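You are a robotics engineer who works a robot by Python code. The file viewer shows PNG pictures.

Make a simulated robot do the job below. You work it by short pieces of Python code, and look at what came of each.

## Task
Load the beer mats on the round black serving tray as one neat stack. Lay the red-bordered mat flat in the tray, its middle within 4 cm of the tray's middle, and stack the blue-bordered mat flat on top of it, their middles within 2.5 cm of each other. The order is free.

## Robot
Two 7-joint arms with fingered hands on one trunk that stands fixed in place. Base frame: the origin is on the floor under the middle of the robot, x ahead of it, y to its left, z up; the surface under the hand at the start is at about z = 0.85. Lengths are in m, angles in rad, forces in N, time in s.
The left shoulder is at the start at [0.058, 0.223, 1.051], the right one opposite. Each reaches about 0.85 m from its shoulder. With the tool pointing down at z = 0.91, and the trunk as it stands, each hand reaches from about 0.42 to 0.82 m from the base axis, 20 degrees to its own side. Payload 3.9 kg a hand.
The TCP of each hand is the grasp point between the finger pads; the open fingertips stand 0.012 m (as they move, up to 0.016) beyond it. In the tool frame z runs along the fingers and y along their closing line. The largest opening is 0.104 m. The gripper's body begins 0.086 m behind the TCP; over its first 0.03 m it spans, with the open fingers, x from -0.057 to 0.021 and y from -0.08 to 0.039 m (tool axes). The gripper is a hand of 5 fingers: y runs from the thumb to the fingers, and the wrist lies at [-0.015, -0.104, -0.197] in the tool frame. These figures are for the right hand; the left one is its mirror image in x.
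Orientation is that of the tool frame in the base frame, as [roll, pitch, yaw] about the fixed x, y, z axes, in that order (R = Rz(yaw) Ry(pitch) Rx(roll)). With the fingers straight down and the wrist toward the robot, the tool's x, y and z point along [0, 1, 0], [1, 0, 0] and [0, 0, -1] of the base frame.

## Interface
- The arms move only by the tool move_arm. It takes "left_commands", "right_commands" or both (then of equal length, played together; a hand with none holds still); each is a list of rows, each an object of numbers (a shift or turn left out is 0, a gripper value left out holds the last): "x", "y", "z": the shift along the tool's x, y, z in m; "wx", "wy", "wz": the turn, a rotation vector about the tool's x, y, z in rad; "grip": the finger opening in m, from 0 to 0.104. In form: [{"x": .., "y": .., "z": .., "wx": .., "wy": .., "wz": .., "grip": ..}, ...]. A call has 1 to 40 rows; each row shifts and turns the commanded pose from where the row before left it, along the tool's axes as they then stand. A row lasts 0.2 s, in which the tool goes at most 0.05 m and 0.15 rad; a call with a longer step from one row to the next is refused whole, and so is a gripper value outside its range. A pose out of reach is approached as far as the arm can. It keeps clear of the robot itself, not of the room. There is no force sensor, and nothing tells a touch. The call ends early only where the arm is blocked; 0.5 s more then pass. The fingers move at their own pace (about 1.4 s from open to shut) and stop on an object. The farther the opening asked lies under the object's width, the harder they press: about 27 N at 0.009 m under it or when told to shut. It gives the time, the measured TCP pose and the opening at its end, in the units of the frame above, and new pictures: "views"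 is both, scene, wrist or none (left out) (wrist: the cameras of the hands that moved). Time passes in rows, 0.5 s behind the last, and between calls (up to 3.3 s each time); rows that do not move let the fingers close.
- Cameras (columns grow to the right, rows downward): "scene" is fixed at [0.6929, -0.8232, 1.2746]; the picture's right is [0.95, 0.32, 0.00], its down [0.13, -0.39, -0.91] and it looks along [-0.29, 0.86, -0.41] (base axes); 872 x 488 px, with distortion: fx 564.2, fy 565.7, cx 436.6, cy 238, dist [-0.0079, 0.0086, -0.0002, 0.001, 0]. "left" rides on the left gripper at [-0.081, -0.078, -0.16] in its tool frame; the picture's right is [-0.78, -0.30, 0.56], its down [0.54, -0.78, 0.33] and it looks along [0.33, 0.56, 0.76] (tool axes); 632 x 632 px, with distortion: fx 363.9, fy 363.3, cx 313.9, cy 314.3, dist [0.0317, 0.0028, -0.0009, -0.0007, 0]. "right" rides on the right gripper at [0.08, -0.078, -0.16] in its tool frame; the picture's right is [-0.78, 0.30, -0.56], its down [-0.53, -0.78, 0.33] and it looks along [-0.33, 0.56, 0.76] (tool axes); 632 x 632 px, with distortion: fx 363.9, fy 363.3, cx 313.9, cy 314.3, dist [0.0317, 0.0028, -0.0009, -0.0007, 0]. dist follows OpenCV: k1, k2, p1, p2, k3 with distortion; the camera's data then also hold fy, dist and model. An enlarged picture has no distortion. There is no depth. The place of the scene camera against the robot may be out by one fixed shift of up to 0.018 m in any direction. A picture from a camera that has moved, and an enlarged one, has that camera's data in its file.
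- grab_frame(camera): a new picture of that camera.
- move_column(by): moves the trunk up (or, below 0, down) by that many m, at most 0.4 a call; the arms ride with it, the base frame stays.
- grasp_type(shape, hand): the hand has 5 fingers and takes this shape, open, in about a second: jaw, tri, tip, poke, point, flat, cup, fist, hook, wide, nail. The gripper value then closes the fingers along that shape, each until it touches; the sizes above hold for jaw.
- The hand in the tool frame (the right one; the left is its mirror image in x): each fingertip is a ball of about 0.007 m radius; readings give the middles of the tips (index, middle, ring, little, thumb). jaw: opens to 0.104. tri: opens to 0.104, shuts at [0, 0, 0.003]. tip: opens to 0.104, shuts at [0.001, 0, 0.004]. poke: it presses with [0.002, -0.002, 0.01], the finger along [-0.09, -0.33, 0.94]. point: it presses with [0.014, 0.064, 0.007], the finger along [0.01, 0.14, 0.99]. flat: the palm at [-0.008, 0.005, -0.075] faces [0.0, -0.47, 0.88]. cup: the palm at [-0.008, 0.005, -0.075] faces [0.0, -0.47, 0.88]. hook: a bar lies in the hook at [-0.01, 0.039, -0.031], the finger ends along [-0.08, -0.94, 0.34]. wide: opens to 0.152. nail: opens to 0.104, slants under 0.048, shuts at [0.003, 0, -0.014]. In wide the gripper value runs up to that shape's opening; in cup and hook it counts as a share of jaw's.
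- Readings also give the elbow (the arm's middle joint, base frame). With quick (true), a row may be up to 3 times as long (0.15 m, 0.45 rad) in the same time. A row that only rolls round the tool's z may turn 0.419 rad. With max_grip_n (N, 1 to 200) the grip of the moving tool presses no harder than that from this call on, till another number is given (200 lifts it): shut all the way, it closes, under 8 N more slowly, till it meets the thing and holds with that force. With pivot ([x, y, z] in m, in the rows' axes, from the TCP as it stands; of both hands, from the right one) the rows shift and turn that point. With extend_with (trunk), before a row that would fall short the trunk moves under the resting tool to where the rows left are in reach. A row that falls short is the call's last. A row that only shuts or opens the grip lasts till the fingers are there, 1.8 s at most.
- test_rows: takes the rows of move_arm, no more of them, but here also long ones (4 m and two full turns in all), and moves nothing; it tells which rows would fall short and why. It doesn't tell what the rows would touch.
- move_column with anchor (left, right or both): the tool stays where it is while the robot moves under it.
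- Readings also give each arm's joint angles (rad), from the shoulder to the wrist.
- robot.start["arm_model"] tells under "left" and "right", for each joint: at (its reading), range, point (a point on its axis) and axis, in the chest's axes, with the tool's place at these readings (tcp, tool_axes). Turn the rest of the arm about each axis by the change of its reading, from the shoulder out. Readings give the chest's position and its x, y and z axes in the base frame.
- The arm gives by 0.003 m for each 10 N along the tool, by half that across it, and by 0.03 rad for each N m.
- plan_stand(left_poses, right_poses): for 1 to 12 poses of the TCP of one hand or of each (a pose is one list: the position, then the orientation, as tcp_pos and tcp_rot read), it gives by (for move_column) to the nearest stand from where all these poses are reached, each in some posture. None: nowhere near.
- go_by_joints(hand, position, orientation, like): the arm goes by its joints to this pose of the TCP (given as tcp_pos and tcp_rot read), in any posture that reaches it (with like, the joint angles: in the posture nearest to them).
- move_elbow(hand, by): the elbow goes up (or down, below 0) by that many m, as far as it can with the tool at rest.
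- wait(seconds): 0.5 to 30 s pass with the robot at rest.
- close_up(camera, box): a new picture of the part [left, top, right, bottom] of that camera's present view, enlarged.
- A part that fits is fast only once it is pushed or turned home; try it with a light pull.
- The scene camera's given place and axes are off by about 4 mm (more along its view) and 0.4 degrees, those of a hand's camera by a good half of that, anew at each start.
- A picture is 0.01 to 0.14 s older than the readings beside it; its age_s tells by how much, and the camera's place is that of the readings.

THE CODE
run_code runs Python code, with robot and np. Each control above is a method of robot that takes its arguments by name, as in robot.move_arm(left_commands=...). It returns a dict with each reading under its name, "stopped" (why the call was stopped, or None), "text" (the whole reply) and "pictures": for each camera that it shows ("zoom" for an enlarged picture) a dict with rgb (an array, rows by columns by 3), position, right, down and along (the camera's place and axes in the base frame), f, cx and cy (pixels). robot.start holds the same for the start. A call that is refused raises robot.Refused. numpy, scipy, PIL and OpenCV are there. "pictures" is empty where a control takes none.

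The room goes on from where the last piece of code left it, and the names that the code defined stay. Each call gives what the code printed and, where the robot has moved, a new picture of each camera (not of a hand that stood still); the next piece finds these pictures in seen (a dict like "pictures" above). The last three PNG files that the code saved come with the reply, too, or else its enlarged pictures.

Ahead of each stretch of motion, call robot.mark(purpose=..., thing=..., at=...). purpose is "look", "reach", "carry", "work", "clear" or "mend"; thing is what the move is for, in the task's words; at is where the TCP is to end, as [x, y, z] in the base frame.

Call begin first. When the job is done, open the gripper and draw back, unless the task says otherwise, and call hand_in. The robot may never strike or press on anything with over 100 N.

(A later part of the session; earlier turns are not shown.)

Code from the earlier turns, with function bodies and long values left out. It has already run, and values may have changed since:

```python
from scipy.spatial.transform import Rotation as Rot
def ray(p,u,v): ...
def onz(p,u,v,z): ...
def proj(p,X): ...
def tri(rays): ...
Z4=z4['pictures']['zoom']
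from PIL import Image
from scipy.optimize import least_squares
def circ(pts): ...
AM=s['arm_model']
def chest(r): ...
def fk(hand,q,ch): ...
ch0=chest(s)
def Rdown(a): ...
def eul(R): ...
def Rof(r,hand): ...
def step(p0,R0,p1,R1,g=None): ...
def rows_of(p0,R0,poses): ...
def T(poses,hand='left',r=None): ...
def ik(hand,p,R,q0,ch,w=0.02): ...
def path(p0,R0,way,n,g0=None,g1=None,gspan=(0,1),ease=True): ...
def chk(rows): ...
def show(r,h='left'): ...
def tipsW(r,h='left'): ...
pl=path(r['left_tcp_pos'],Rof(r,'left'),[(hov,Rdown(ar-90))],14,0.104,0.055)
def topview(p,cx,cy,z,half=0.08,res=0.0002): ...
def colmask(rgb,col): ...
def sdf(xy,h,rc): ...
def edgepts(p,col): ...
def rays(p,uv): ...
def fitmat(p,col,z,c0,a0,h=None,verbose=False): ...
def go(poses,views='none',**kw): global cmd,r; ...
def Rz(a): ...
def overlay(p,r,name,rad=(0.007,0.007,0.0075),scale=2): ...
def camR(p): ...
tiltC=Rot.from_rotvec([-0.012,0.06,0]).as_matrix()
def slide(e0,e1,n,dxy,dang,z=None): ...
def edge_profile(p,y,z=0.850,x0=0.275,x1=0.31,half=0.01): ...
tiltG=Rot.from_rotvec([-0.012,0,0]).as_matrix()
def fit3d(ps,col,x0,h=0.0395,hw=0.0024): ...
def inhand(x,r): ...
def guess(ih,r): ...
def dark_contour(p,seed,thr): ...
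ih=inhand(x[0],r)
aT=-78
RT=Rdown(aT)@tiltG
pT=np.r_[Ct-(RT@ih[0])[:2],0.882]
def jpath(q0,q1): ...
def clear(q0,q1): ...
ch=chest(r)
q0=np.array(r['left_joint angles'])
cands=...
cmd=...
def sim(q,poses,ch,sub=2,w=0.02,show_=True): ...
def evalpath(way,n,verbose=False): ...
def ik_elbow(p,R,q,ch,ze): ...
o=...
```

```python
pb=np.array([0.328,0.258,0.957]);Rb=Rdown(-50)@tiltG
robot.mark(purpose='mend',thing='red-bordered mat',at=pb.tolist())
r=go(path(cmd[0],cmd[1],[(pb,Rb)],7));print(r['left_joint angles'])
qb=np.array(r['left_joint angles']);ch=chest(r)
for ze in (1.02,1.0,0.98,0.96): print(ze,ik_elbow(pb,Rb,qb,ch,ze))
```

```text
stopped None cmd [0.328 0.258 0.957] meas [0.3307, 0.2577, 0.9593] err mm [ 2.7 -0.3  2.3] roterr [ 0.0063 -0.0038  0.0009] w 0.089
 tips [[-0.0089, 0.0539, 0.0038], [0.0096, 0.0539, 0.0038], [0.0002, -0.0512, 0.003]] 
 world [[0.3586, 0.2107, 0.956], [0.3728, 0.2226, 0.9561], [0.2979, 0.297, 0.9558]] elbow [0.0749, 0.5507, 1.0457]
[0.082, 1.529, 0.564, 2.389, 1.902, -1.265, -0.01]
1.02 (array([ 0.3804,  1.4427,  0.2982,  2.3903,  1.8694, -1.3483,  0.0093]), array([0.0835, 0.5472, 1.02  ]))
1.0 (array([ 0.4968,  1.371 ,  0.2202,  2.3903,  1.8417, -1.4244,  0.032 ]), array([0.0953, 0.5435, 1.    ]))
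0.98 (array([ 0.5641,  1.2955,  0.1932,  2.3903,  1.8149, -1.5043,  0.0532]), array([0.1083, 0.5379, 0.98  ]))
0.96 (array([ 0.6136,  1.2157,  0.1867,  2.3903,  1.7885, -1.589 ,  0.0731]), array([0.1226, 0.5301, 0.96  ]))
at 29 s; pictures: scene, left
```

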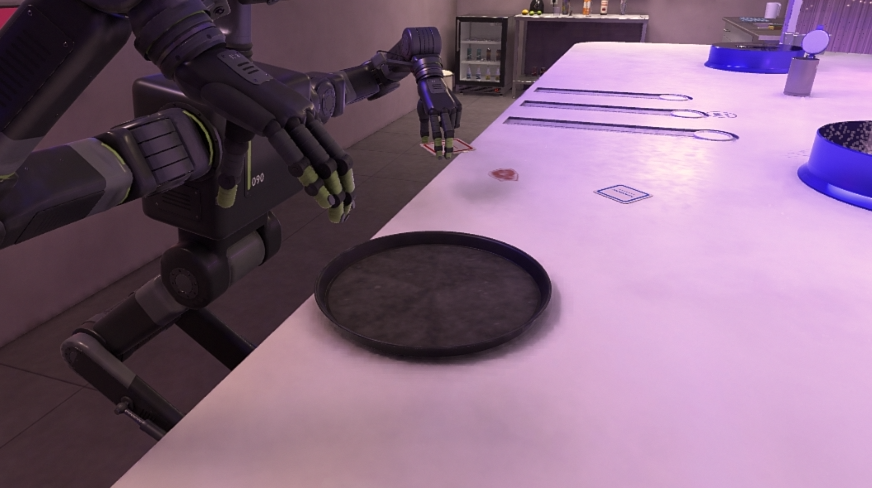

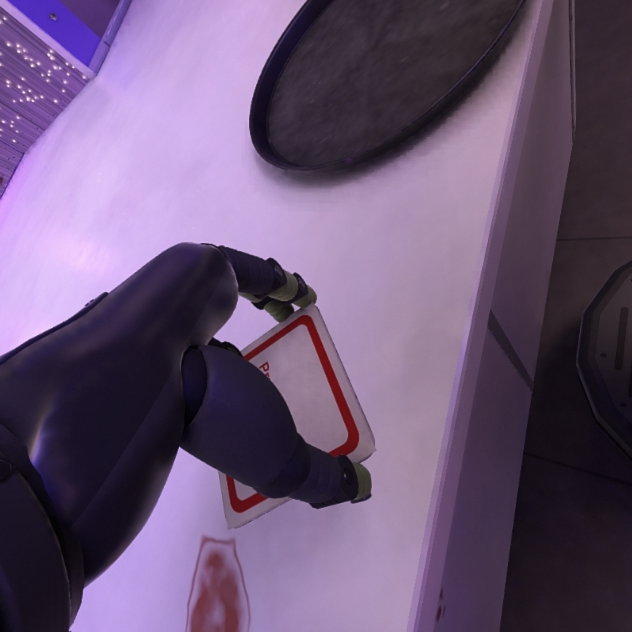

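```python
r=robot.move_elbow(hand='left',by=-0.06);show(r)
qe=np.array(r['left_joint angles']);ch=chest(r)
ps2=path(pb,Rb,[([0.40,0.11,0.957],Rdown(-62)@tiltG),([0.423,-0.06,0.93],Rdown(-74)@tiltG),(pT,RT)],18)
for P_,e in zip(ps2,sim(qe,ps2,ch,sub=1)): print(P_[0],e[0].round(2),e[2])
print(robot.test_rows(left_commands=rows_of(pb,Rb,ps2))['text'])
```

```text
stopped None
left tcp_pos [0.3308, 0.2577, 0.9597]
left tcp_rot [3.13, -0.007, 0.699]
left width 0.089
left fingertips [[-0.0089, 0.0539, 0.0038], [0.0096, 0.0539, 0.0038], [0.0248, -0.0051, -0.0639], [0.0373, -0.0068, -0.0691], [0.0002, -0.0512, 0.003]]
left joint angles [0.578, 1.33, 0.157, 2.389, 1.817, -1.468, 0.049]
left elbow [0.1057, 0.542, 0.9946]
chest [0.0183, -0.001, 1.0585]
[0.3343 0.2487 0.957 ] [ 0.66  1.31  0.05  2.38  1.8  -1.46  0.05] [0.1132 0.5368 0.9911]
[0.3431 0.2352 0.957 ] [ 0.83  1.22 -0.1   2.37  1.75 -1.52  0.09] [0.142  0.5272 0.9774]
[0.3537 0.2182 0.957 ] [ 0.96  1.12 -0.22  2.35  1.7  -1.57  0.12] [0.1733 0.5134 0.9657]
[0.3653 0.1979 0.957 ] [ 1.05  1.02 -0.32  2.32  1.65 -1.61  0.15] [0.204  0.4965 0.9575]
[0.3772 0.1747 0.957 ] [ 1.12  0.93 -0.4   2.29  1.6  -1.64  0.16] [0.233  0.477  0.9522]
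[0.3882 0.1491 0.957 ] [ 1.18  0.83 -0.48  2.25  1.55 -1.66  0.18] [0.2593 0.4554 0.9493]
[0.3972 0.1216 0.957 ] [ 1.23  0.74 -0.55  2.21  1.5  -1.67  0.18] [0.2828 0.4325 0.9481]
[0.4037 0.0924 0.9566] [ 1.27  0.65 -0.62  2.17  1.46 -1.67  0.19] [0.3032 0.4084 0.9481]
[0.4097 0.0614 0.9542] [ 1.3   0.56 -0.68  2.13  1.41 -1.66  0.19] [0.3207 0.3829 0.948 ]
[0.415  0.0297 0.9499] [ 1.32  0.47 -0.74  2.08  1.37 -1.65  0.18] [0.3348 0.3571 0.9476]
[ 0.4191 -0.0014  0.9443] [ 1.34  0.39 -0.79  2.02  1.32 -1.62  0.17] [0.3456 0.332  0.947 ]
[ 0.4218 -0.0306  0.9377] [ 1.35  0.32 -0.83  1.96  1.29 -1.6   0.15] [0.3533 0.3085 0.9462]
[ 0.423  -0.0569  0.9309] [ 1.35  0.25 -0.87  1.91  1.26 -1.58  0.13] [0.3585 0.2875 0.9453]
[ 0.4231 -0.0798  0.9222] [ 1.35  0.2  -0.91  1.86  1.23 -1.55  0.11] [0.3612 0.2698 0.9431]
[ 0.4232 -0.0995  0.9107] [ 1.34  0.16 -0.94  1.82  1.2  -1.52  0.1 ] [0.3617 0.2553 0.9391]
[ 0.4233 -0.1157  0.899 ] [ 1.33  0.12 -0.97  1.79  1.17 -1.5   0.08] [0.3612 0.2435 0.9347]
[ 0.4233 -0.1284  0.8891] [ 1.32  0.09 -1.    1.76  1.15 -1.47  0.07] [0.3603 0.2344 0.9311]
[ 0.4233 -0.1372  0.882 ] [ 1.31  0.08 -1.01  1.74  1.14 -1.46  0.06] [0.3595 0.228  0.9285]
every row is in reach
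left fingertips at the last pose, as now bent (base frame): [[0.426, -0.193, 0.878], [0.444, -0.189, 0.878], [0.447, -0.128, 0.945], [0.459, -0.124, 0.95], [0.413, -0.088, 0.878]]
at 31 s; pictures: scene
```

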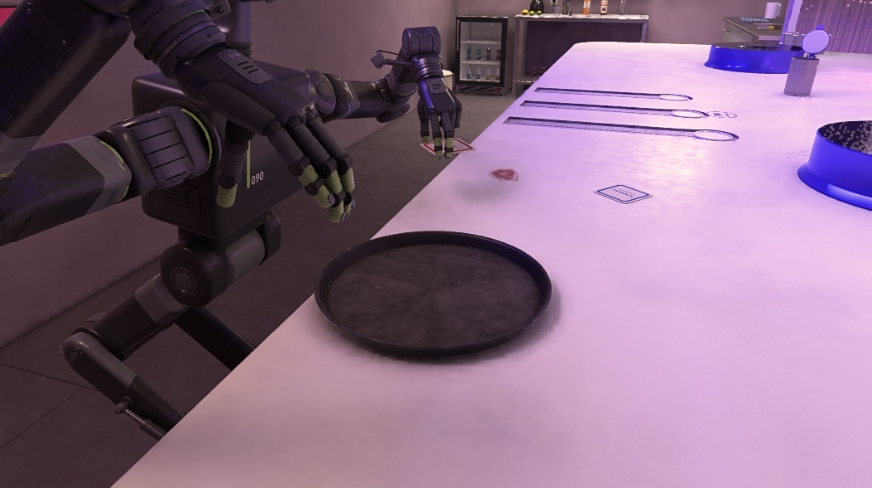

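```python
robot.mark(purpose='carry',thing='red-bordered mat',at=[0.423,-0.137,0.866])
r=go(ps2[:6]);print(r['left_joint angles'])
if r['left_joint angles'][0]>0.8 and r['left_joint angles'][1]<1.3:
    if r['left_elbow'][2]<1.01:
        r=robot.move_elbow(hand='left',by=float(1.06-r['left_elbow'][2]));print(r['left_joint angles'],r['left_elbow'])
    ps3=path(cmd[0],cmd[1],[([0.421,-0.05,0.93],Rdown(-74)@tiltG),(pT,RT)],12)
    t=robot.test_rows(left_commands=rows_of(cmd[0],cmd[1],ps3))['text'];print(t)
    o=sim(np.array(r['left_joint angles']),ps3,ch,sub=1);print(o[-1])
    if t.startswith('every') and o[-1][2][2]>0.96:
        r=go(ps3,views='both');print(r['left_joint angles'])
        zh=robot.close_up(camera='left',box=[170,260,450,540]);Zh=zh['pictures']['zoom']
        x=fit3d([Zh],'red',guess(ih,r));print(x,inhand(x[0],r))
        zg=robot.close_up(camera='scene',box=[300,200,570,370]);Zg=zg['pictures']['zoom']
```

```text
stopped None cmd [0.3882 0.1491 0.957 ] meas [0.3894, 0.1491, 0.9559] err mm [ 1.2293 -0.0494 -1.1   ] roterr [ 0.0055 -0.0025  0.0006] w 0.0886
 tips [[-0.0089, 0.0539, 0.0038], [0.0096, 0.0539, 0.0038], [0.0002, -0.0512, 0.003]] 
 world [[0.4097, 0.0983, 0.9525], [0.4255, 0.1079, 0.9526], [0.3631, 0.193, 0.9525]] elbow [0.2599, 0.4651, 0.9609]
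[1.23, 0.852, -0.543, 2.255, 1.553, -1.621, 0.19]
[1.695, 1.094, -1.133, 2.255, 1.707, -1.241, 0.166] [0.2236, 0.5075, 1.0515]
every row is in reach
left fingertips at the last pose, as now bent (base frame): [[0.427, -0.193, 0.877], [0.444, -0.189, 0.877], [0.447, -0.127, 0.945], [0.459, -0.124, 0.95], [0.414, -0.088, 0.877]]
(array([ 1.6418,  0.2042, -1.3874,  1.7351,  1.4001, -1.0954,  0.1726]), np.float64(8.532389915741068e-07), array([0.3798, 0.267 , 1.0268]))
stopped None cmd [ 0.4233 -0.1372  0.882 ] meas [0.424, -0.1383, 0.8815] err mm [ 0.6674 -1.1484 -0.5   ] roterr [ 0.0051  0.0021 -0.0004] w 0.0886
 tips [[-0.0089, 0.0539, 0.0038], [0.0096, 0.0539, 0.0038], [0.0002, -0.0512, 0.003]] 
 world [[0.4265, -0.1929, 0.8781], [0.4446, -0.1891, 0.878], [0.4136, -0.0882, 0.8782]] elbow [0.3804, 0.2685, 1.0246]
[1.641, 0.192, -1.377, 1.731, 1.396, -1.112, 0.176]
(array([ 0.4574, -0.1341,  0.8797, 13.9858,  0.765 , -1.7737]), 1173, 0.00021565209810069439) (array([0.0336, 0.0028, 0.0017]), array([[ 0.9989, -0.0355, -0.0315],
       [-0.0349, -0.9992,  0.021 ],
       [-0.0322, -0.0199, -0.9993]]))
at 37 s; pictures: scene, left, 179_zoom.png, 180_zoom.png
```

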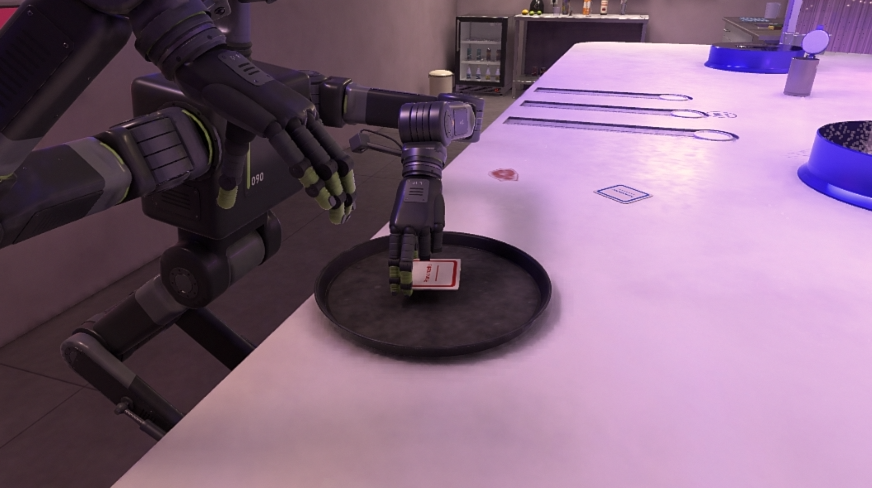

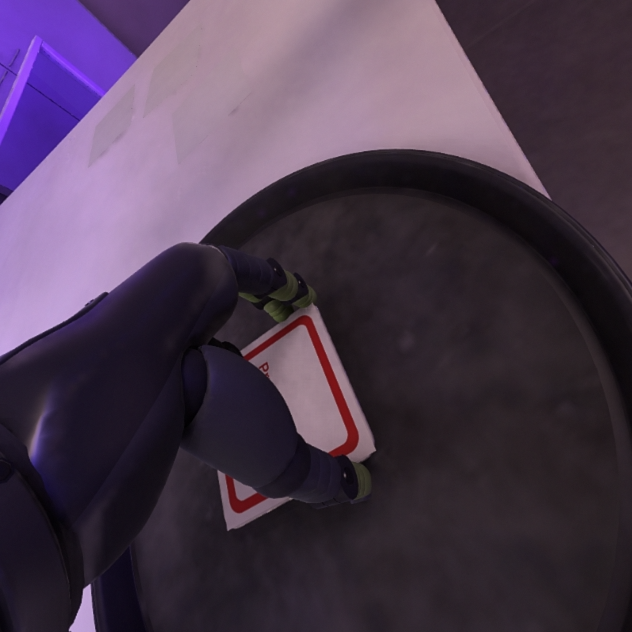

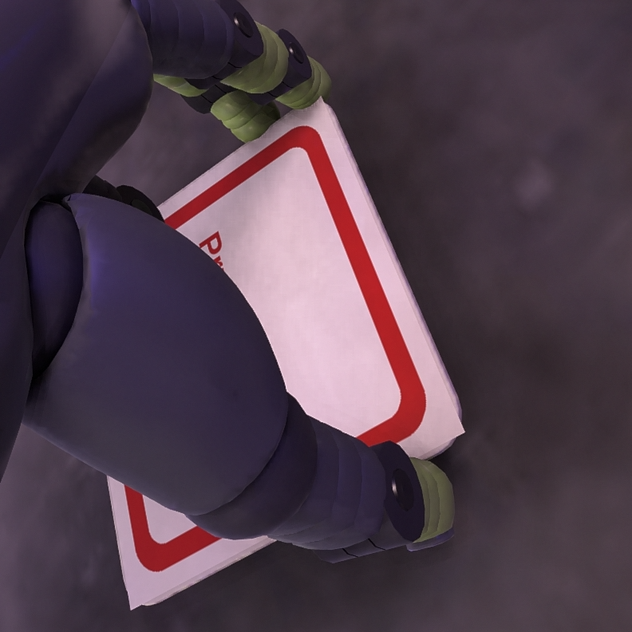

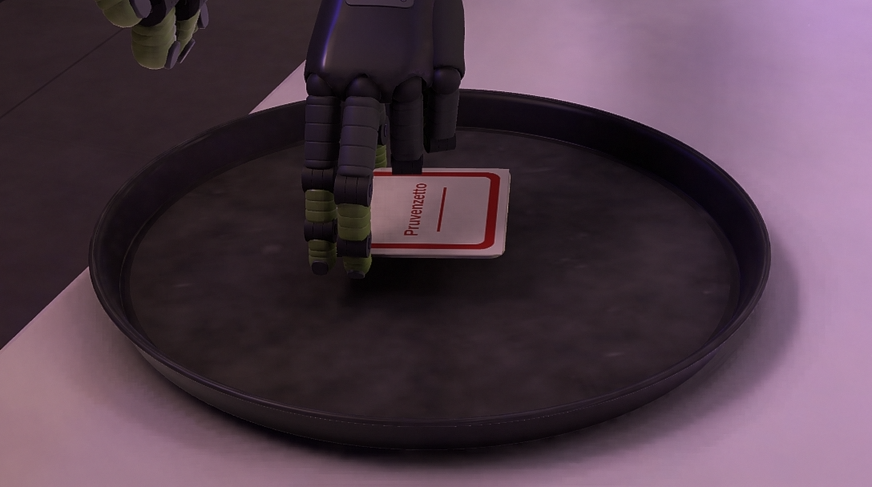

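```python
RP=Rdown(aT)@Rot.from_rotvec([-0.008,-0.085,0]).as_matrix()
pP=np.array([0.423,-0.1365,0.8675])
r=go(path(cmd[0],cmd[1],[(pP,RP)],4),views='both')
zh=robot.close_up(camera='left',box=[170,260,450,540]);Zh=zh['pictures']['zoom']
x=fit3d([Zh],'red',guess(ih,r));print(x,inhand(x[0],r))
zg=robot.close_up(camera='scene',box=[375,250,485,320]);Zg=zg['pictures']['zoom']
Image.fromarray(np.clip(Zg['rgb']*2.2,0,255).astype('u1')).save('g.png')
```

```text
stopped None cmd [ 0.423  -0.1365  0.8675] meas [0.4237, -0.1364, 0.8674] err mm [ 0.7  0.1 -0.1] roterr [ 0.0006 -0.0009 -0.0021] w 0.0886
 tips [[-0.0089, 0.0539, 0.0038], [0.0096, 0.0539, 0.0038], [0.0002, -0.0512, 0.003]] 
 world [[0.4258, -0.1911, 0.8648], [0.4439, -0.1873, 0.8632], [0.4131, -0.0863, 0.864]] elbow [0.3795, 0.2711, 1.0095]
(array([ 0.4576, -0.1327,  0.864 , 13.9577,  0.7941,  2.9769]), 1174, 0.00021499922449308217) (array([0.0341, 0.0034, 0.0006]), array([[ 0.9988, -0.0369, -0.0316],
       [-0.0363, -0.9991,  0.0195],
       [-0.0323, -0.0184, -0.9993]]))
at 39 s; pictures: scene, left, g.png
```

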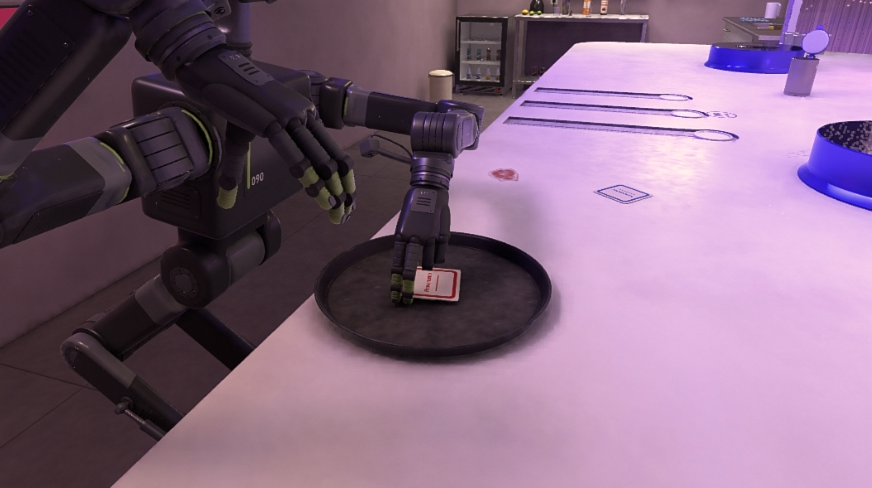

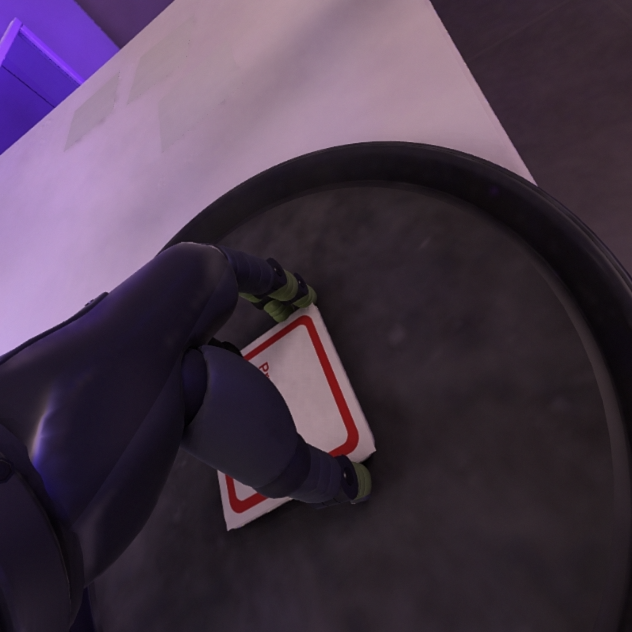

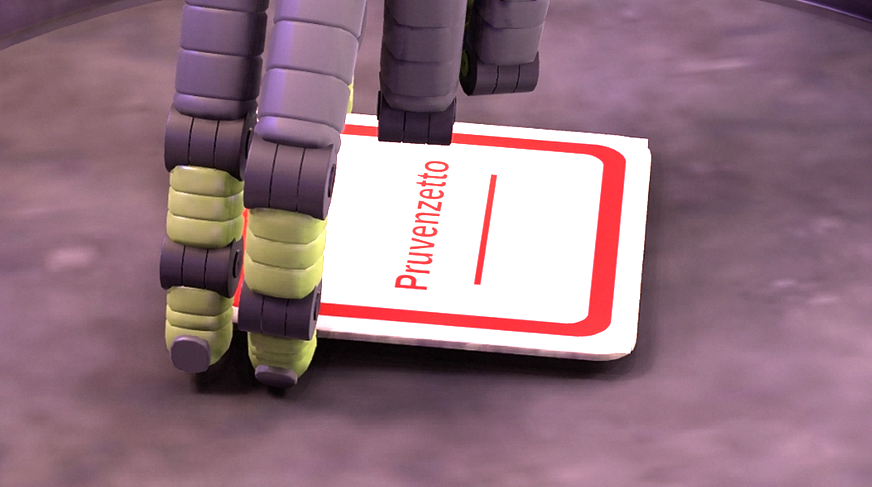

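```python
pP2=pP+[0,0,-0.0015]
r=go([(pP2,RP),(pP2,RP)])
robot.mark(purpose='clear',thing='red-bordered mat',at=[0.44,-0.11,0.925])
poses=[(pP2,RP,0.104),(pP2,RP,0.104)]+path(pP2,RP,[(pP2+[0,0,0.02],RP),(np.array([0.435,-0.115,0.925]),Rdown(-72))],5)
r=go(poses,views='both')
zh=robot.close_up(camera='left',box=[170,200,490,520]);Zh=zh['pictures']['zoom']
x=fit3d([Zh],'red',[0.457,-0.133,0.857,14,0,0]);print(x)
zg=robot.close_up(camera='scene',box=[300,215,570,370]);Zg=zg['pictures']['zoom']
```

```text
stopped None cmd [ 0.423  -0.1365  0.866 ] meas [0.4238, -0.1382, 0.8657] err mm [ 0.8 -1.7 -0.3] roterr [-0.0031 -0.0027 -0.0018] w 0.0882
 tips [[-0.0089, 0.0539, 0.0038], [0.0096, 0.0539, 0.0038], [0.0002, -0.0512, 0.003]] 
 world [[0.4259, -0.1929, 0.8633], [0.444, -0.1891, 0.8617], [0.4132, -0.0882, 0.8621]] elbow [0.3802, 0.2704, 1.009]
stopped None cmd [ 0.435 -0.115  0.925] meas [0.4359, -0.1174, 0.924] err mm [ 0.9 -2.4 -1. ] roterr [-0.0012  0.0017  0.0048] w 0.1039
 tips [[-0.0087, 0.058, 0.0032], [0.0089, 0.0604, 0.004], [-0.0001, -0.06, 0.0022]] 
 world [[0.4458, -0.1752, 0.9209], [0.4633, -0.172, 0.92], [0.417, -0.0605, 0.9218]] elbow [0.3791, 0.2815, 1.052]
(array([ 0.4567, -0.1335,  0.856 , 13.4138, -0.0577, -0.2477]), 1364, 0.00018849096768739078)
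at 42 s; pictures: scene, left, 188_zoom.png, 189_zoom.png
```

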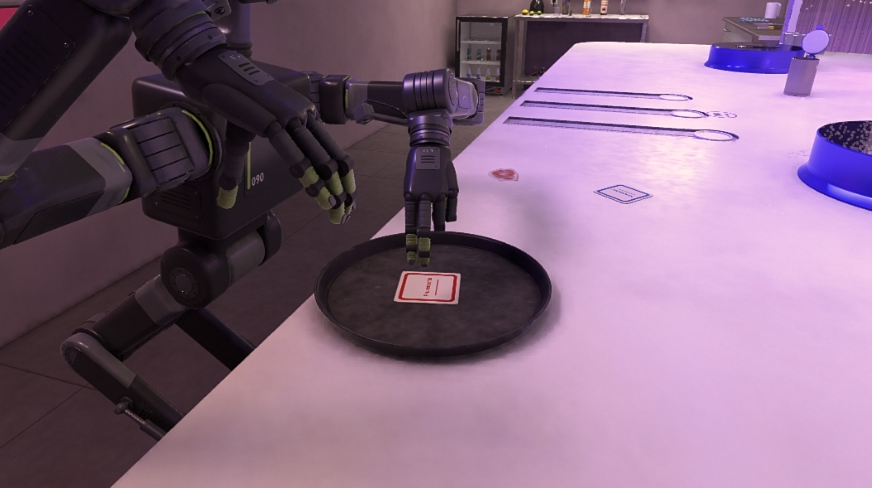

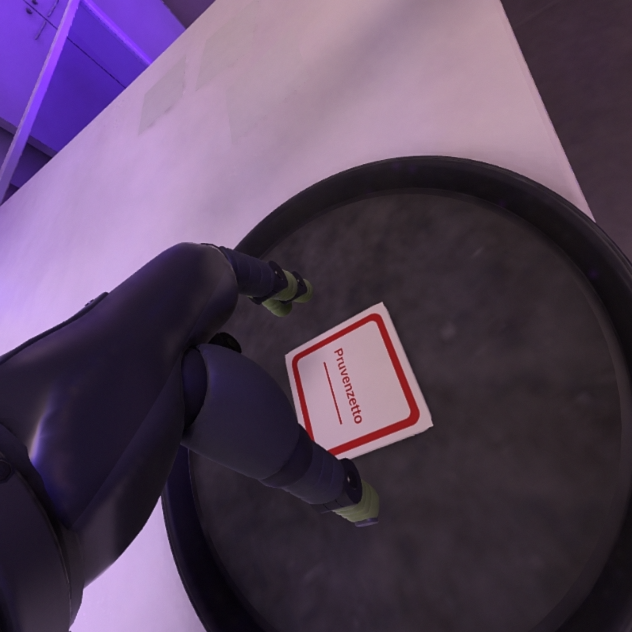

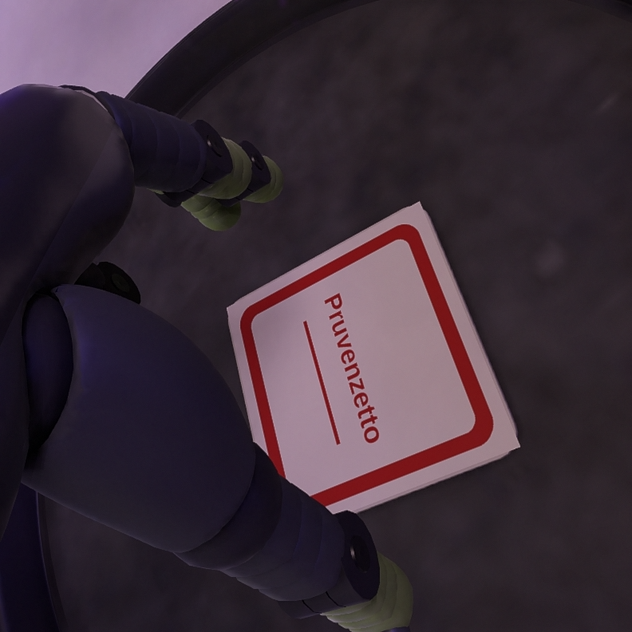

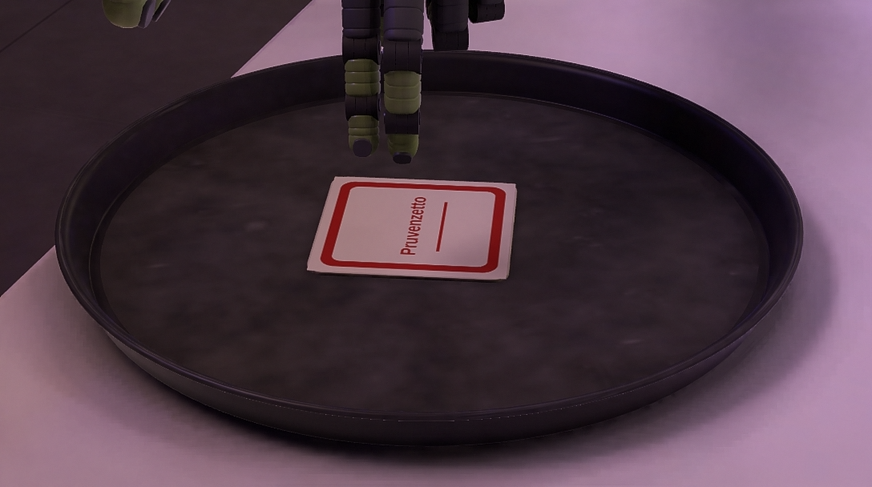

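```python
redPose=x[0].copy()
qb_=fitmat(Z4,'blue',0.8525,[0.722,0.4015],50.9);print(qb_)
Cb=np.array([0.720,0.4015]);ab=qb_[0][2]
q0=np.array(r['left_joint angles']);ch=chest(r)
def plan(a0,ye,verbose=False):
    R1=Rdown(a0)@tiltC
    A=path(cmd[0],cmd[1],[([0.60,0.17,0.935],Rdown((a0-72)/2)),(np.r_[Cb,0.872],R1)],20)
    B=path(np.r_[Cb,0.86],R1,[([0.305,ye,0.86],Rdown(-90)@tiltC)],24)
    C=path(B[-1][0],B[-1][1],[([0.272,ye,0.853],Rdown(-90))],3)
    D=path(C[-1][0],C[-1][1],[([0.30,ye-0.01,0.885],Rdown(-90)),([0.40,0.06,0.912],Rdown(-83)),(pT,RT)],18)
    o=sim(q0,A+B+C+D,ch,sub=1)
    clr=min(np.hypot(max(0.29-e[2][0],0),e[2][2]-0.85) for e in o)
    print(a0,ye,'err',round(max(e[1] for e in o),4),'clr',round(clr,3),'blue',o[19][0].round(2),'edge',o[46][0].round(2),o[46][2],'tray',o[-1][0].round(2))
    al=A+B+C+D;sub=al[1::2]+[al[-1]]
    print('   ',robot.test_rows(left_commands=rows_of(cmd[0],cmd[1],sub))['text'].split('\n')[0][:200])
for a0 in (ab-90,ab):
    for ye in (0.22,0.30,0.36): plan(a0,ye)
```

```text
(array([ 0.7227,  0.4018, 51.1865,  0.0392,  0.0023]), 2155, 0.00019225156821714648)
-38.81346939374017 0.22 err 0.0005 clr 0.165 blue [ 1.73  0.47 -1.15  0.14  1.71 -1.24 -1.11] edge [ 1.31  1.56 -1.14  2.45  2.01 -1.08 -0.8 ] [0.0803 0.5462 1.0507] tray [ 1.63  0.2  -1.36  1.74  1.39 -1.12  0.17]
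    every row is in reach
-38.81346939374017 0.3 err 0.0005 clr 0.166 blue [ 1.73  0.47 -1.15  0.14  1.71 -1.24 -1.11] edge [ 1.28  1.77 -1.17  2.3   2.2  -1.17 -1.18] [0.0194 0.5436 1.0798] tray [ 1.62  0.2  -1.35  1.74  1.38 -1.13  0.17]
    every row is in reach
-38.81346939374017 0.36 err 0.0005 clr 0.165 blue [ 1.73  0.47 -1.15  0.14  1.71 -1.24 -1.11] edge [ 1.26  1.85 -1.2   2.15  2.28 -1.27 -1.4 ] [-0.0039  0.5388  1.0918] tray [ 1.61  0.2  -1.34  1.74  1.38 -1.14  0.17]
    every row is in reach
51.18653060625983 0.22 err 0.0 clr 0.191 blue [ 1.73  0.52 -1.47  0.73  0.88 -1.38  1.12] edge [ 1.58  1.56 -1.42  2.45  2.01 -1.08 -0.8 ] [0.0803 0.5462 1.0518] tray [ 1.79  0.22 -1.54  1.74  1.51 -0.95  0.19]
    every row is in reach
51.18653060625983 0.3 err 0.0 clr 0.191 blue [ 1.73  0.52 -1.47  0.73  0.88 -1.38  1.12] edge [ 1.59  1.75 -1.45  2.3   2.16 -1.22 -1.14] [0.0185 0.5447 1.0605] tray [ 1.79  0.22 -1.54  1.74  1.51 -0.95  0.19]
    every row is in reach
51.18653060625983 0.36 err 0.0 clr 0.191 blue [ 1.73  0.52 -1.47  0.73  0.88 -1.38  1.12] edge [ 1.6   1.83 -1.47  2.15  2.21 -1.34 -1.34] [-0.0061  0.5407  1.0633] tray [ 1.79  0.22 -1.54  1.74  1.51 -0.95  0.19]
    every row is in reach
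at 42 s; pictures: scene
```

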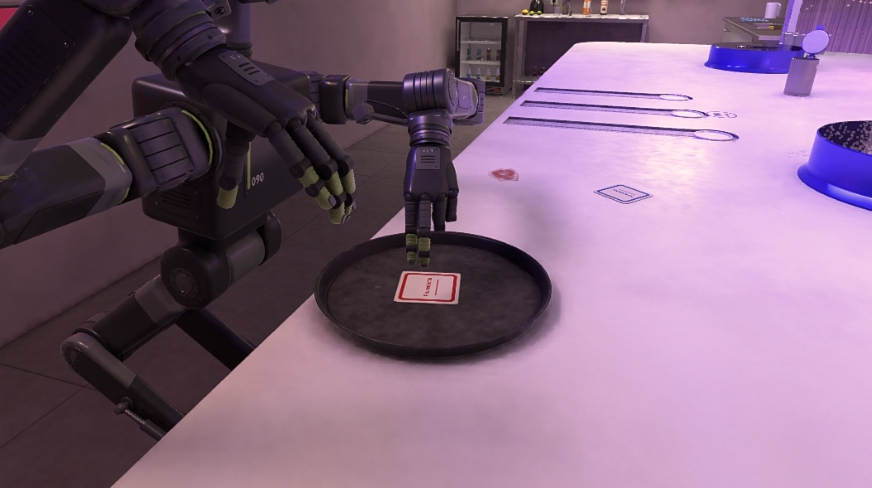

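```python
for lean in (0.06,0.10,0.14,0.18):
    R1=Rdown(ab-90)@Rot.from_rotvec([-0.012,lean,0]).as_matrix()
    A=path(cmd[0],cmd[1],[([0.60,0.17,0.935],Rdown(-55)),(np.r_[Cb,0.872],R1)],20)+[(np.r_[Cb,0.86],R1)]
    o=sim(q0,A,ch,sub=1);print(lean,o[-2],o[-1][0], np.linalg.norm(fk('left',o[-1][0],ch)[2][5]-fk('left',o[-1][0],ch)[2][1]))
```

```text
0.06 (array([ 1.7345,  0.4708, -1.1479,  0.1425,  1.7055, -1.2371, -1.1149]), np.float64(0.000548146222480866), array([0.357 , 0.3513, 1.0588])) [ 1.7167  0.4643 -1.1421  0.1278  1.7116 -1.2229 -1.1334] 0.631226247154974
0.1 (array([ 1.6931,  0.5582, -1.1589,  0.3508,  1.6801, -1.2014, -1.0131]), np.float64(2.6223010498033865e-05), array([0.3444, 0.3769, 1.0469])) [ 1.6714  0.5589 -1.1551  0.3526  1.685  -1.1845 -1.0219] 0.627219761662278
0.14 (array([ 1.6655,  0.6191, -1.1698,  0.4976,  1.6528, -1.1595, -0.9427]), np.float64(1.0838084310144907e-05), array([0.3341, 0.3941, 1.0395])) [ 1.6434  0.6201 -1.167   0.5002  1.6571 -1.1412 -0.9504] 0.6202834903638166
0.18 (array([ 1.6475,  0.6612, -1.1805,  0.6018,  1.6243, -1.1215, -0.8932]), np.float64(6.644730054705208e-06), array([0.3262, 0.4055, 1.0351])) [ 1.6254  0.6621 -1.1785  0.604   1.6281 -1.1024 -0.9003] 0.6133837022426828
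at 42 s; pictures: none, as the robot has not moved
```

```python
tiltB=Rot.from_rotvec([-0.012,0.12,0]).as_matrix()
RB=Rdown(ab-90)@tiltB
robot.mark(purpose='reach',thing='blue-bordered mat',at=[Cb[0],Cb[1],0.861])
A=path(cmd[0],cmd[1],[([0.57,0.13,0.935],Rdown(-58)),([0.69,0.345,0.905],Rdown(-43)@tiltC),(np.r_[Cb,0.873],RB)],19)
rows=rows_of(cmd[0],cmd[1],A);print(chk(rows));t=robot.test_rows(left_commands=rows)['text'];print(t)
if t.startswith('every'):
    r=go(A,views='both');print(r['left_joint angles'],r['chest position'])
    zh=robot.close_up(camera='left',box=[230,260,490,540]);Zh=zh['pictures']['zoom']
    print(fitmat(Zh,'blue',0.8525,Cb,ab),fit3d([Zh],'blue',[*Cb,0.8525,ab,0,0]))
    overlay(Zh,r,'o.png')
```

```text
(np.float64(0.0420241073407071), np.float64(0.0450290827888222))
every row is in reach
left fingertips at the last pose, as now bent (base frame): [[0.76, 0.358, 0.871], [0.773, 0.371, 0.872], [0.726, 0.42, 0.932], [0.731, 0.428, 0.94], [0.674, 0.439, 0.871]]
stopped None cmd [0.72   0.4015 0.873 ] meas [0.7205, 0.4015, 0.8732] err mm [ 0.5 -0.   0.2] roterr [ 0.0051  0.0016 -0.0046] w 0.1039
 tips [[-0.0087, 0.058, 0.0032], [0.0089, 0.0604, 0.004], [-0.0001, -0.06, 0.0022]] 
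 world [[0.7603, 0.3585, 0.8694], [0.7733, 0.3706, 0.8708], [0.6741, 0.4395, 0.8706]] elbow [0.3346, 0.3986, 1.0392]
[1.669, 0.62, -1.145, 0.508, 1.632, -1.185, -0.929] [0.0202, -0.0004, 1.0575]
(array([ 0.7251,  0.4015, 51.2844,  0.0396,  0.0024]), 1523, 0.00022706708701830084) (array([ 0.7249,  0.4014,  0.8528, 51.309 ,  0.16  , -0.2644]), 1505, 0.0001909713157209531)
[197.5199  77.1204] 25.95546062566268
[148.1768 106.7069] 25.07505296628387
[334.5949 555.8634] 38.908671709012836
at 46 s; pictures: scene, left, o.png
```

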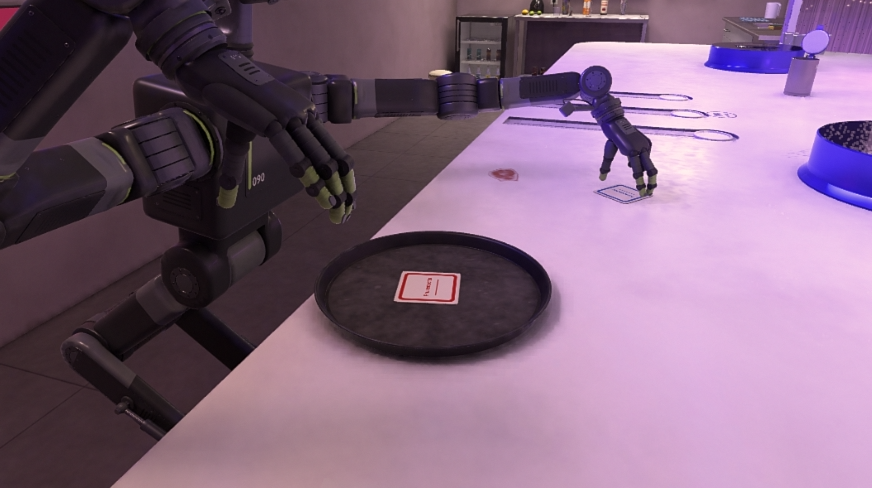

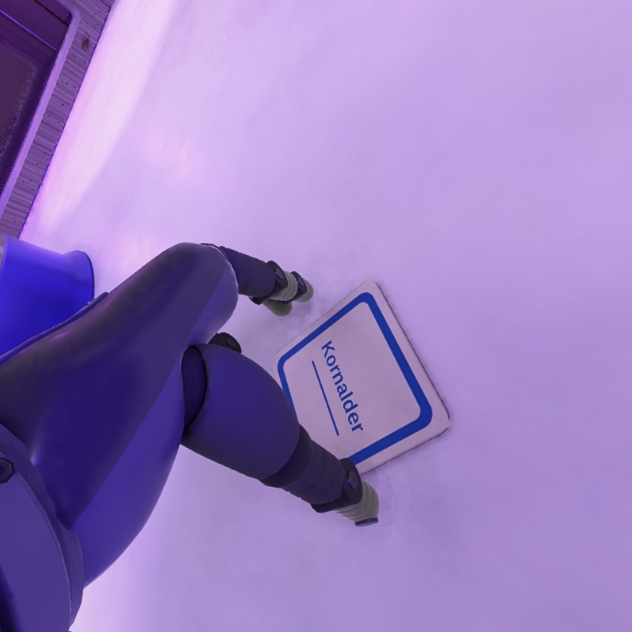

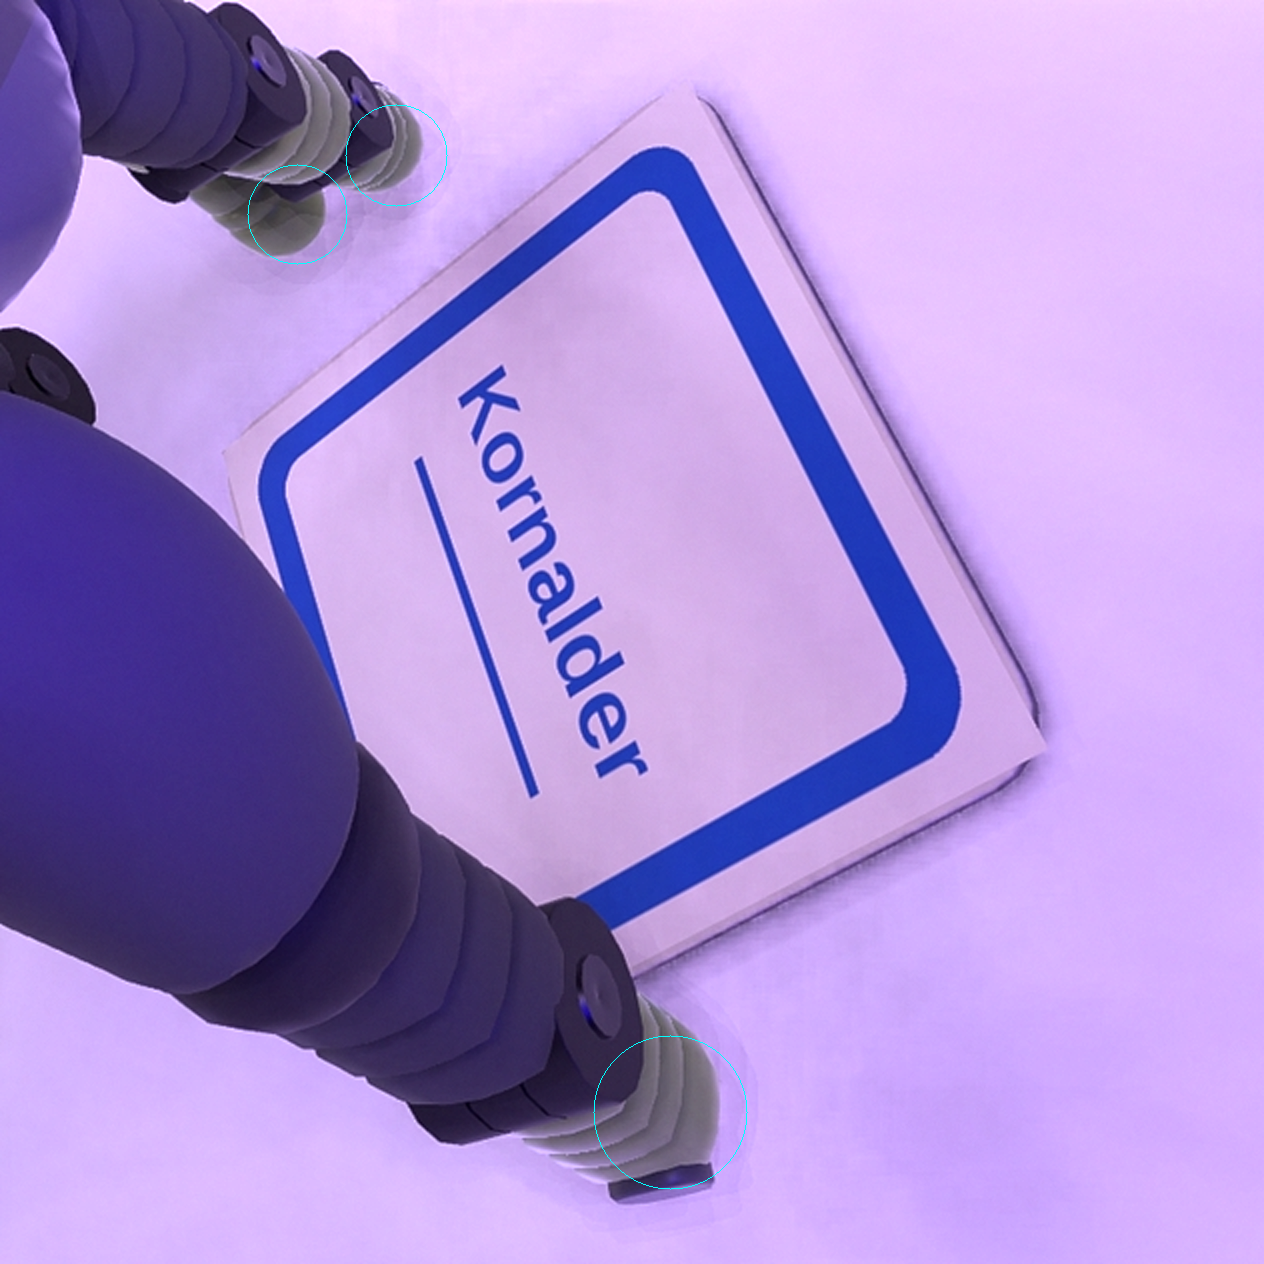

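```python
Cb=np.array([0.723,0.4018]);ab=51.3
RB=Rdown(ab-90)@Rot.from_rotvec([-0.02,0.11,0]).as_matrix()
r=go([(np.r_[Cb,0.867],RB),(np.r_[Cb,0.8625],RB),(np.r_[Cb,0.8602],RB),(np.r_[Cb,0.8602],RB,0.082)],max_grip_n=5)
zh=robot.close_up(camera='left',box=[230,260,490,540]);Zh=zh['pictures']['zoom']
x=fit3d([Zh],'blue',[*Cb,0.8525,ab,0,0]);print(x,inhand(x[0],r))
ihB=inhand(x[0],r)
robot.mark(purpose='work',thing='blue-bordered mat',at=[0.302,0.30,0.862])
pE=np.array([0.335,0.305,0.8600]);RE=Rdown(-88)@tiltC
p1=np.r_[Cb+0.2*(pE[:2]-Cb),0.8600];R1=Rdown(ab-90-10)@Rot.from_rotvec([-0.015,0.07,0]).as_matrix()
r=go(path(cmd[0],cmd[1],[(p1,R1)],6),views='both')
zh=robot.close_up(camera='left',box=[230,260,490,540]);Zh=zh['pictures']['zoom']
x=fit3d([Zh],'blue',guess(ihB,r));print(x,inhand(x[0],r))
```

```text
stopped None cmd [0.723  0.4018 0.8602] meas [0.7231, 0.4011, 0.8626] err mm [ 0.1 -0.7  2.4] roterr [ 0.0094 -0.0043  0.0008] w 0.0817
 tips [[-0.0084, 0.0466, 0.0054], [0.0088, 0.0459, 0.0045], [0.0003, -0.0447, 0.0045]] 
 world [[0.7547, 0.3659, 0.857], [0.7648, 0.3796, 0.86], [0.6888, 0.4297, 0.8574]] elbow [0.3389, 0.3906, 1.0366]
(array([ 0.7268,  0.3988,  0.8536, 50.6026, -0.0293, -0.1831]), 1428, 0.0001967205990487184) (array([-0.0006,  0.0042,  0.0091]), array([[ 0.9931,  0.0137,  0.1165],
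       [ 0.0118, -0.9998,  0.0169],
       [ 0.1168, -0.0154, -0.993 ]]))
stopped None cmd [0.6454 0.3824 0.86  ] meas [0.6445, 0.3825, 0.8621] err mm [-0.9   0.06  2.1 ] roterr [ 0.0058 -0.0029  0.0008] w 0.0767
 tips [[-0.0078, 0.0455, 0.0046], [0.0079, 0.0443, 0.0046], [0.0015, -0.0442, 0.0029]] 
 world [[0.669, 0.3434, 0.8575], [0.68, 0.3546, 0.8587], [0.6166, 0.4168, 0.8588]] elbow [0.2738, 0.4688, 1.0153]
(array([ 0.6494,  0.3814,  0.8529, 39.169 ,  0.0317, -0.1706]), 1294, 0.00019957828456487539) (array([0.0022, 0.004 , 0.0094]), array([[ 0.9966,  0.0383,  0.0729],
       [ 0.0374, -0.9992,  0.013 ],
       [ 0.0734, -0.0102, -0.9973]]))
at 50 s; pictures: scene, left, 203_zoom.png, 205_zoom.png
```

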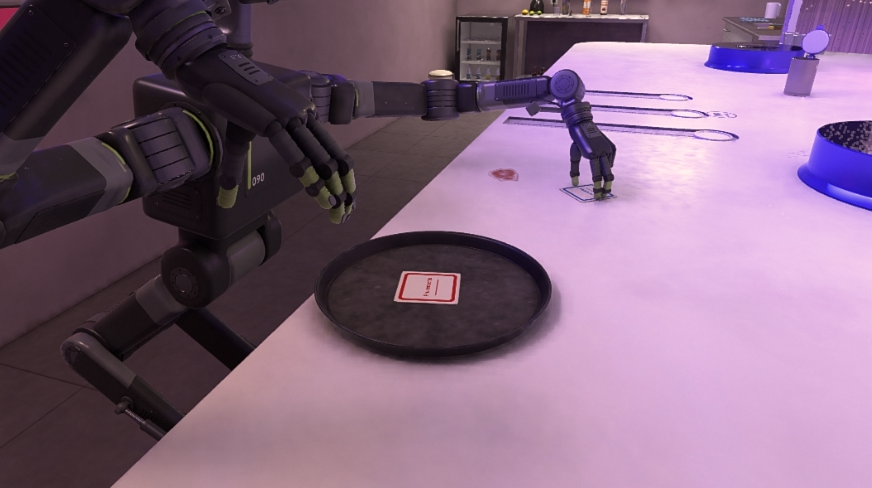

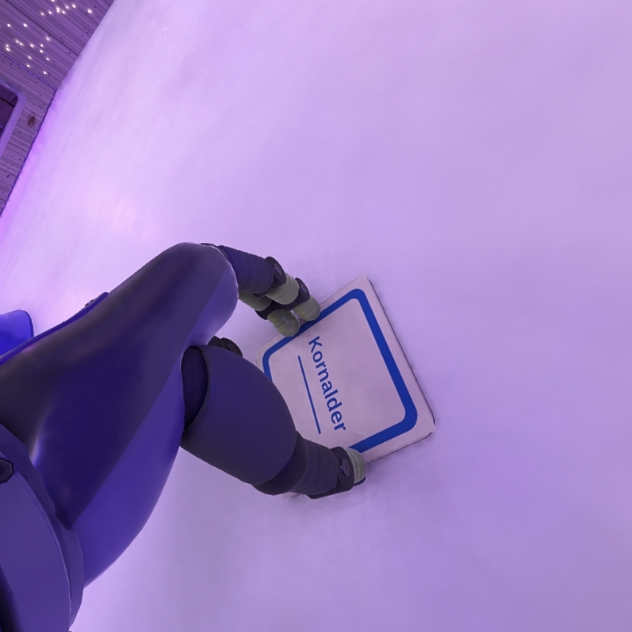

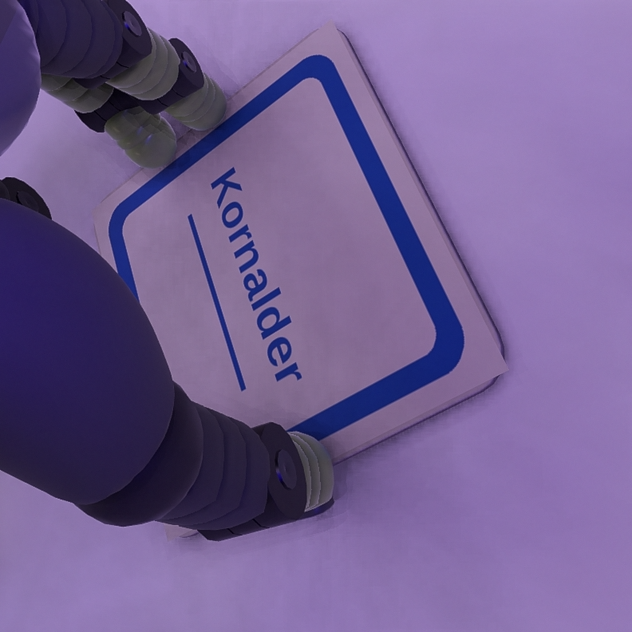

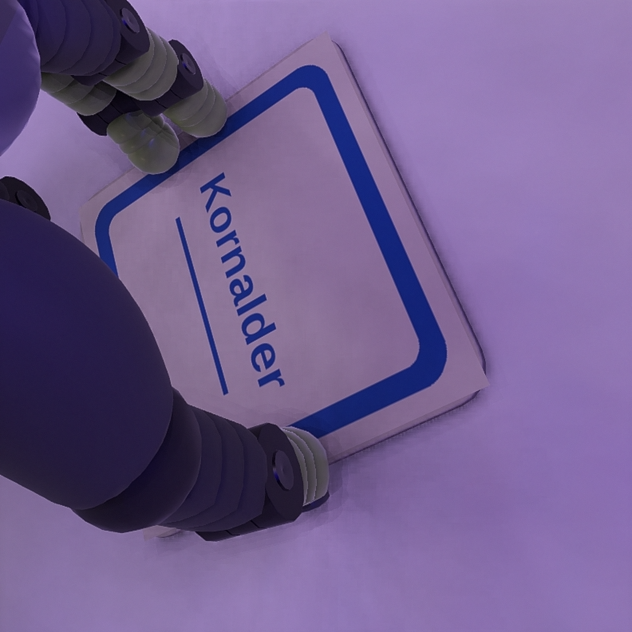

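```python
pE=np.array([0.340,0.305,0.8598]);RE=Rdown(-87.5)@Rot.from_rotvec([-0.015,0.07,0]).as_matrix()
B=path(cmd[0],cmd[1],[(pE,RE)],16)
rows=rows_of(cmd[0],cmd[1],B);t=robot.test_rows(left_commands=rows)['text'].split('\n')[0];print(chk(rows),t)
o=sim(np.array(r['left_joint angles']),B,chest(r),sub=1);print(o[-1])
if t.startswith('every'):
    r=go(B,views='both');print(r['left_joint angles'])
    zh=robot.close_up(camera='left',box=[200,260,490,550]);Zh=zh['pictures']['zoom']
    x=fit3d([Zh],'blue',guess(ihB,r));print(x,inhand(x[0],r))
    print(fitmat(Zh,'blue',0.8525,x[0][:2],x[0][3]))
    print(edge_profile(Zh,0.27,half=0.005),edge_profile(Zh,0.35,half=0.005))
```

```text
(np.float64(0.02599135019836625), np.float64(0.055864682775529)) every row is in reach
(array([ 1.2833,  1.6095, -1.1113,  2.1368,  2.1431, -1.1751, -1.1349]), np.float64(7.425929918711935e-07), array([0.0657, 0.5484, 1.0576]))
stopped None cmd [0.34   0.305  0.8598] meas [0.337, 0.304, 0.8633] err mm [-3.  -1.   3.5] roterr [-0.0055 -0.0013  0.0054] w 0.0823
 tips [[-0.0079, 0.0468, 0.0039], [0.0093, 0.0479, 0.0035], [0.0, -0.0494, 0.0041]] 
 world [[0.3317, 0.2568, 0.8598], [0.3488, 0.2566, 0.8615], [0.3349, 0.3533, 0.8582]] elbow [0.0626, 0.5497, 1.0626]
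[1.203, 1.616, -1.033, 2.152, 2.147, -1.164, -1.126]
(array([ 0.3424,  0.2979,  0.8516,  3.4177, -0.0242,  0.0445]), 1157, 0.00022175797254550813) (array([0.0043, 0.0061, 0.0122]), array([[ 0.9974, -0.0097,  0.0717],
       [-0.0111, -0.9997,  0.0201],
       [ 0.0715, -0.0209, -0.9972]]))
(array([0.3418, 0.2984, 3.405 , 0.0393, 0.0023]), 1203, 0.0002877678276787717)
[(np.float64(0.2782), np.float64(1.1)), (np.float64(0.2794), np.float64(1.1)), (np.float64(0.2808), np.float64(1.6)), (np.float64(0.282), np.float64(14.0)), (np.float64(0.2902), np.float64(7.5)), (np.float64(0.2926), np.float64(7.9)), (np.float64(0.295), np.float64(1.4)), (np.float64(0.2962), np.float64(10.6)), (np.float64(0.2978), np.float64(2.9)), (np.float64(0.3024), np.float64(16.8)), (np.float64(0.3076), np.float64(18.8))] [(np.float64(0.2758), np.float64(1.9)), (np.float64(0.2822), np.float64(9.5)), (np.float64(0.2904), np.float64(7.6)), (np.float64(0.2928), np.float64(14.8)), (np.float64(0.2964), np.float64(1.8)), (np.float64(0.2972), np.float64(1.6))]
at 54 s; pictures: scene, left, 209_zoom.png
```

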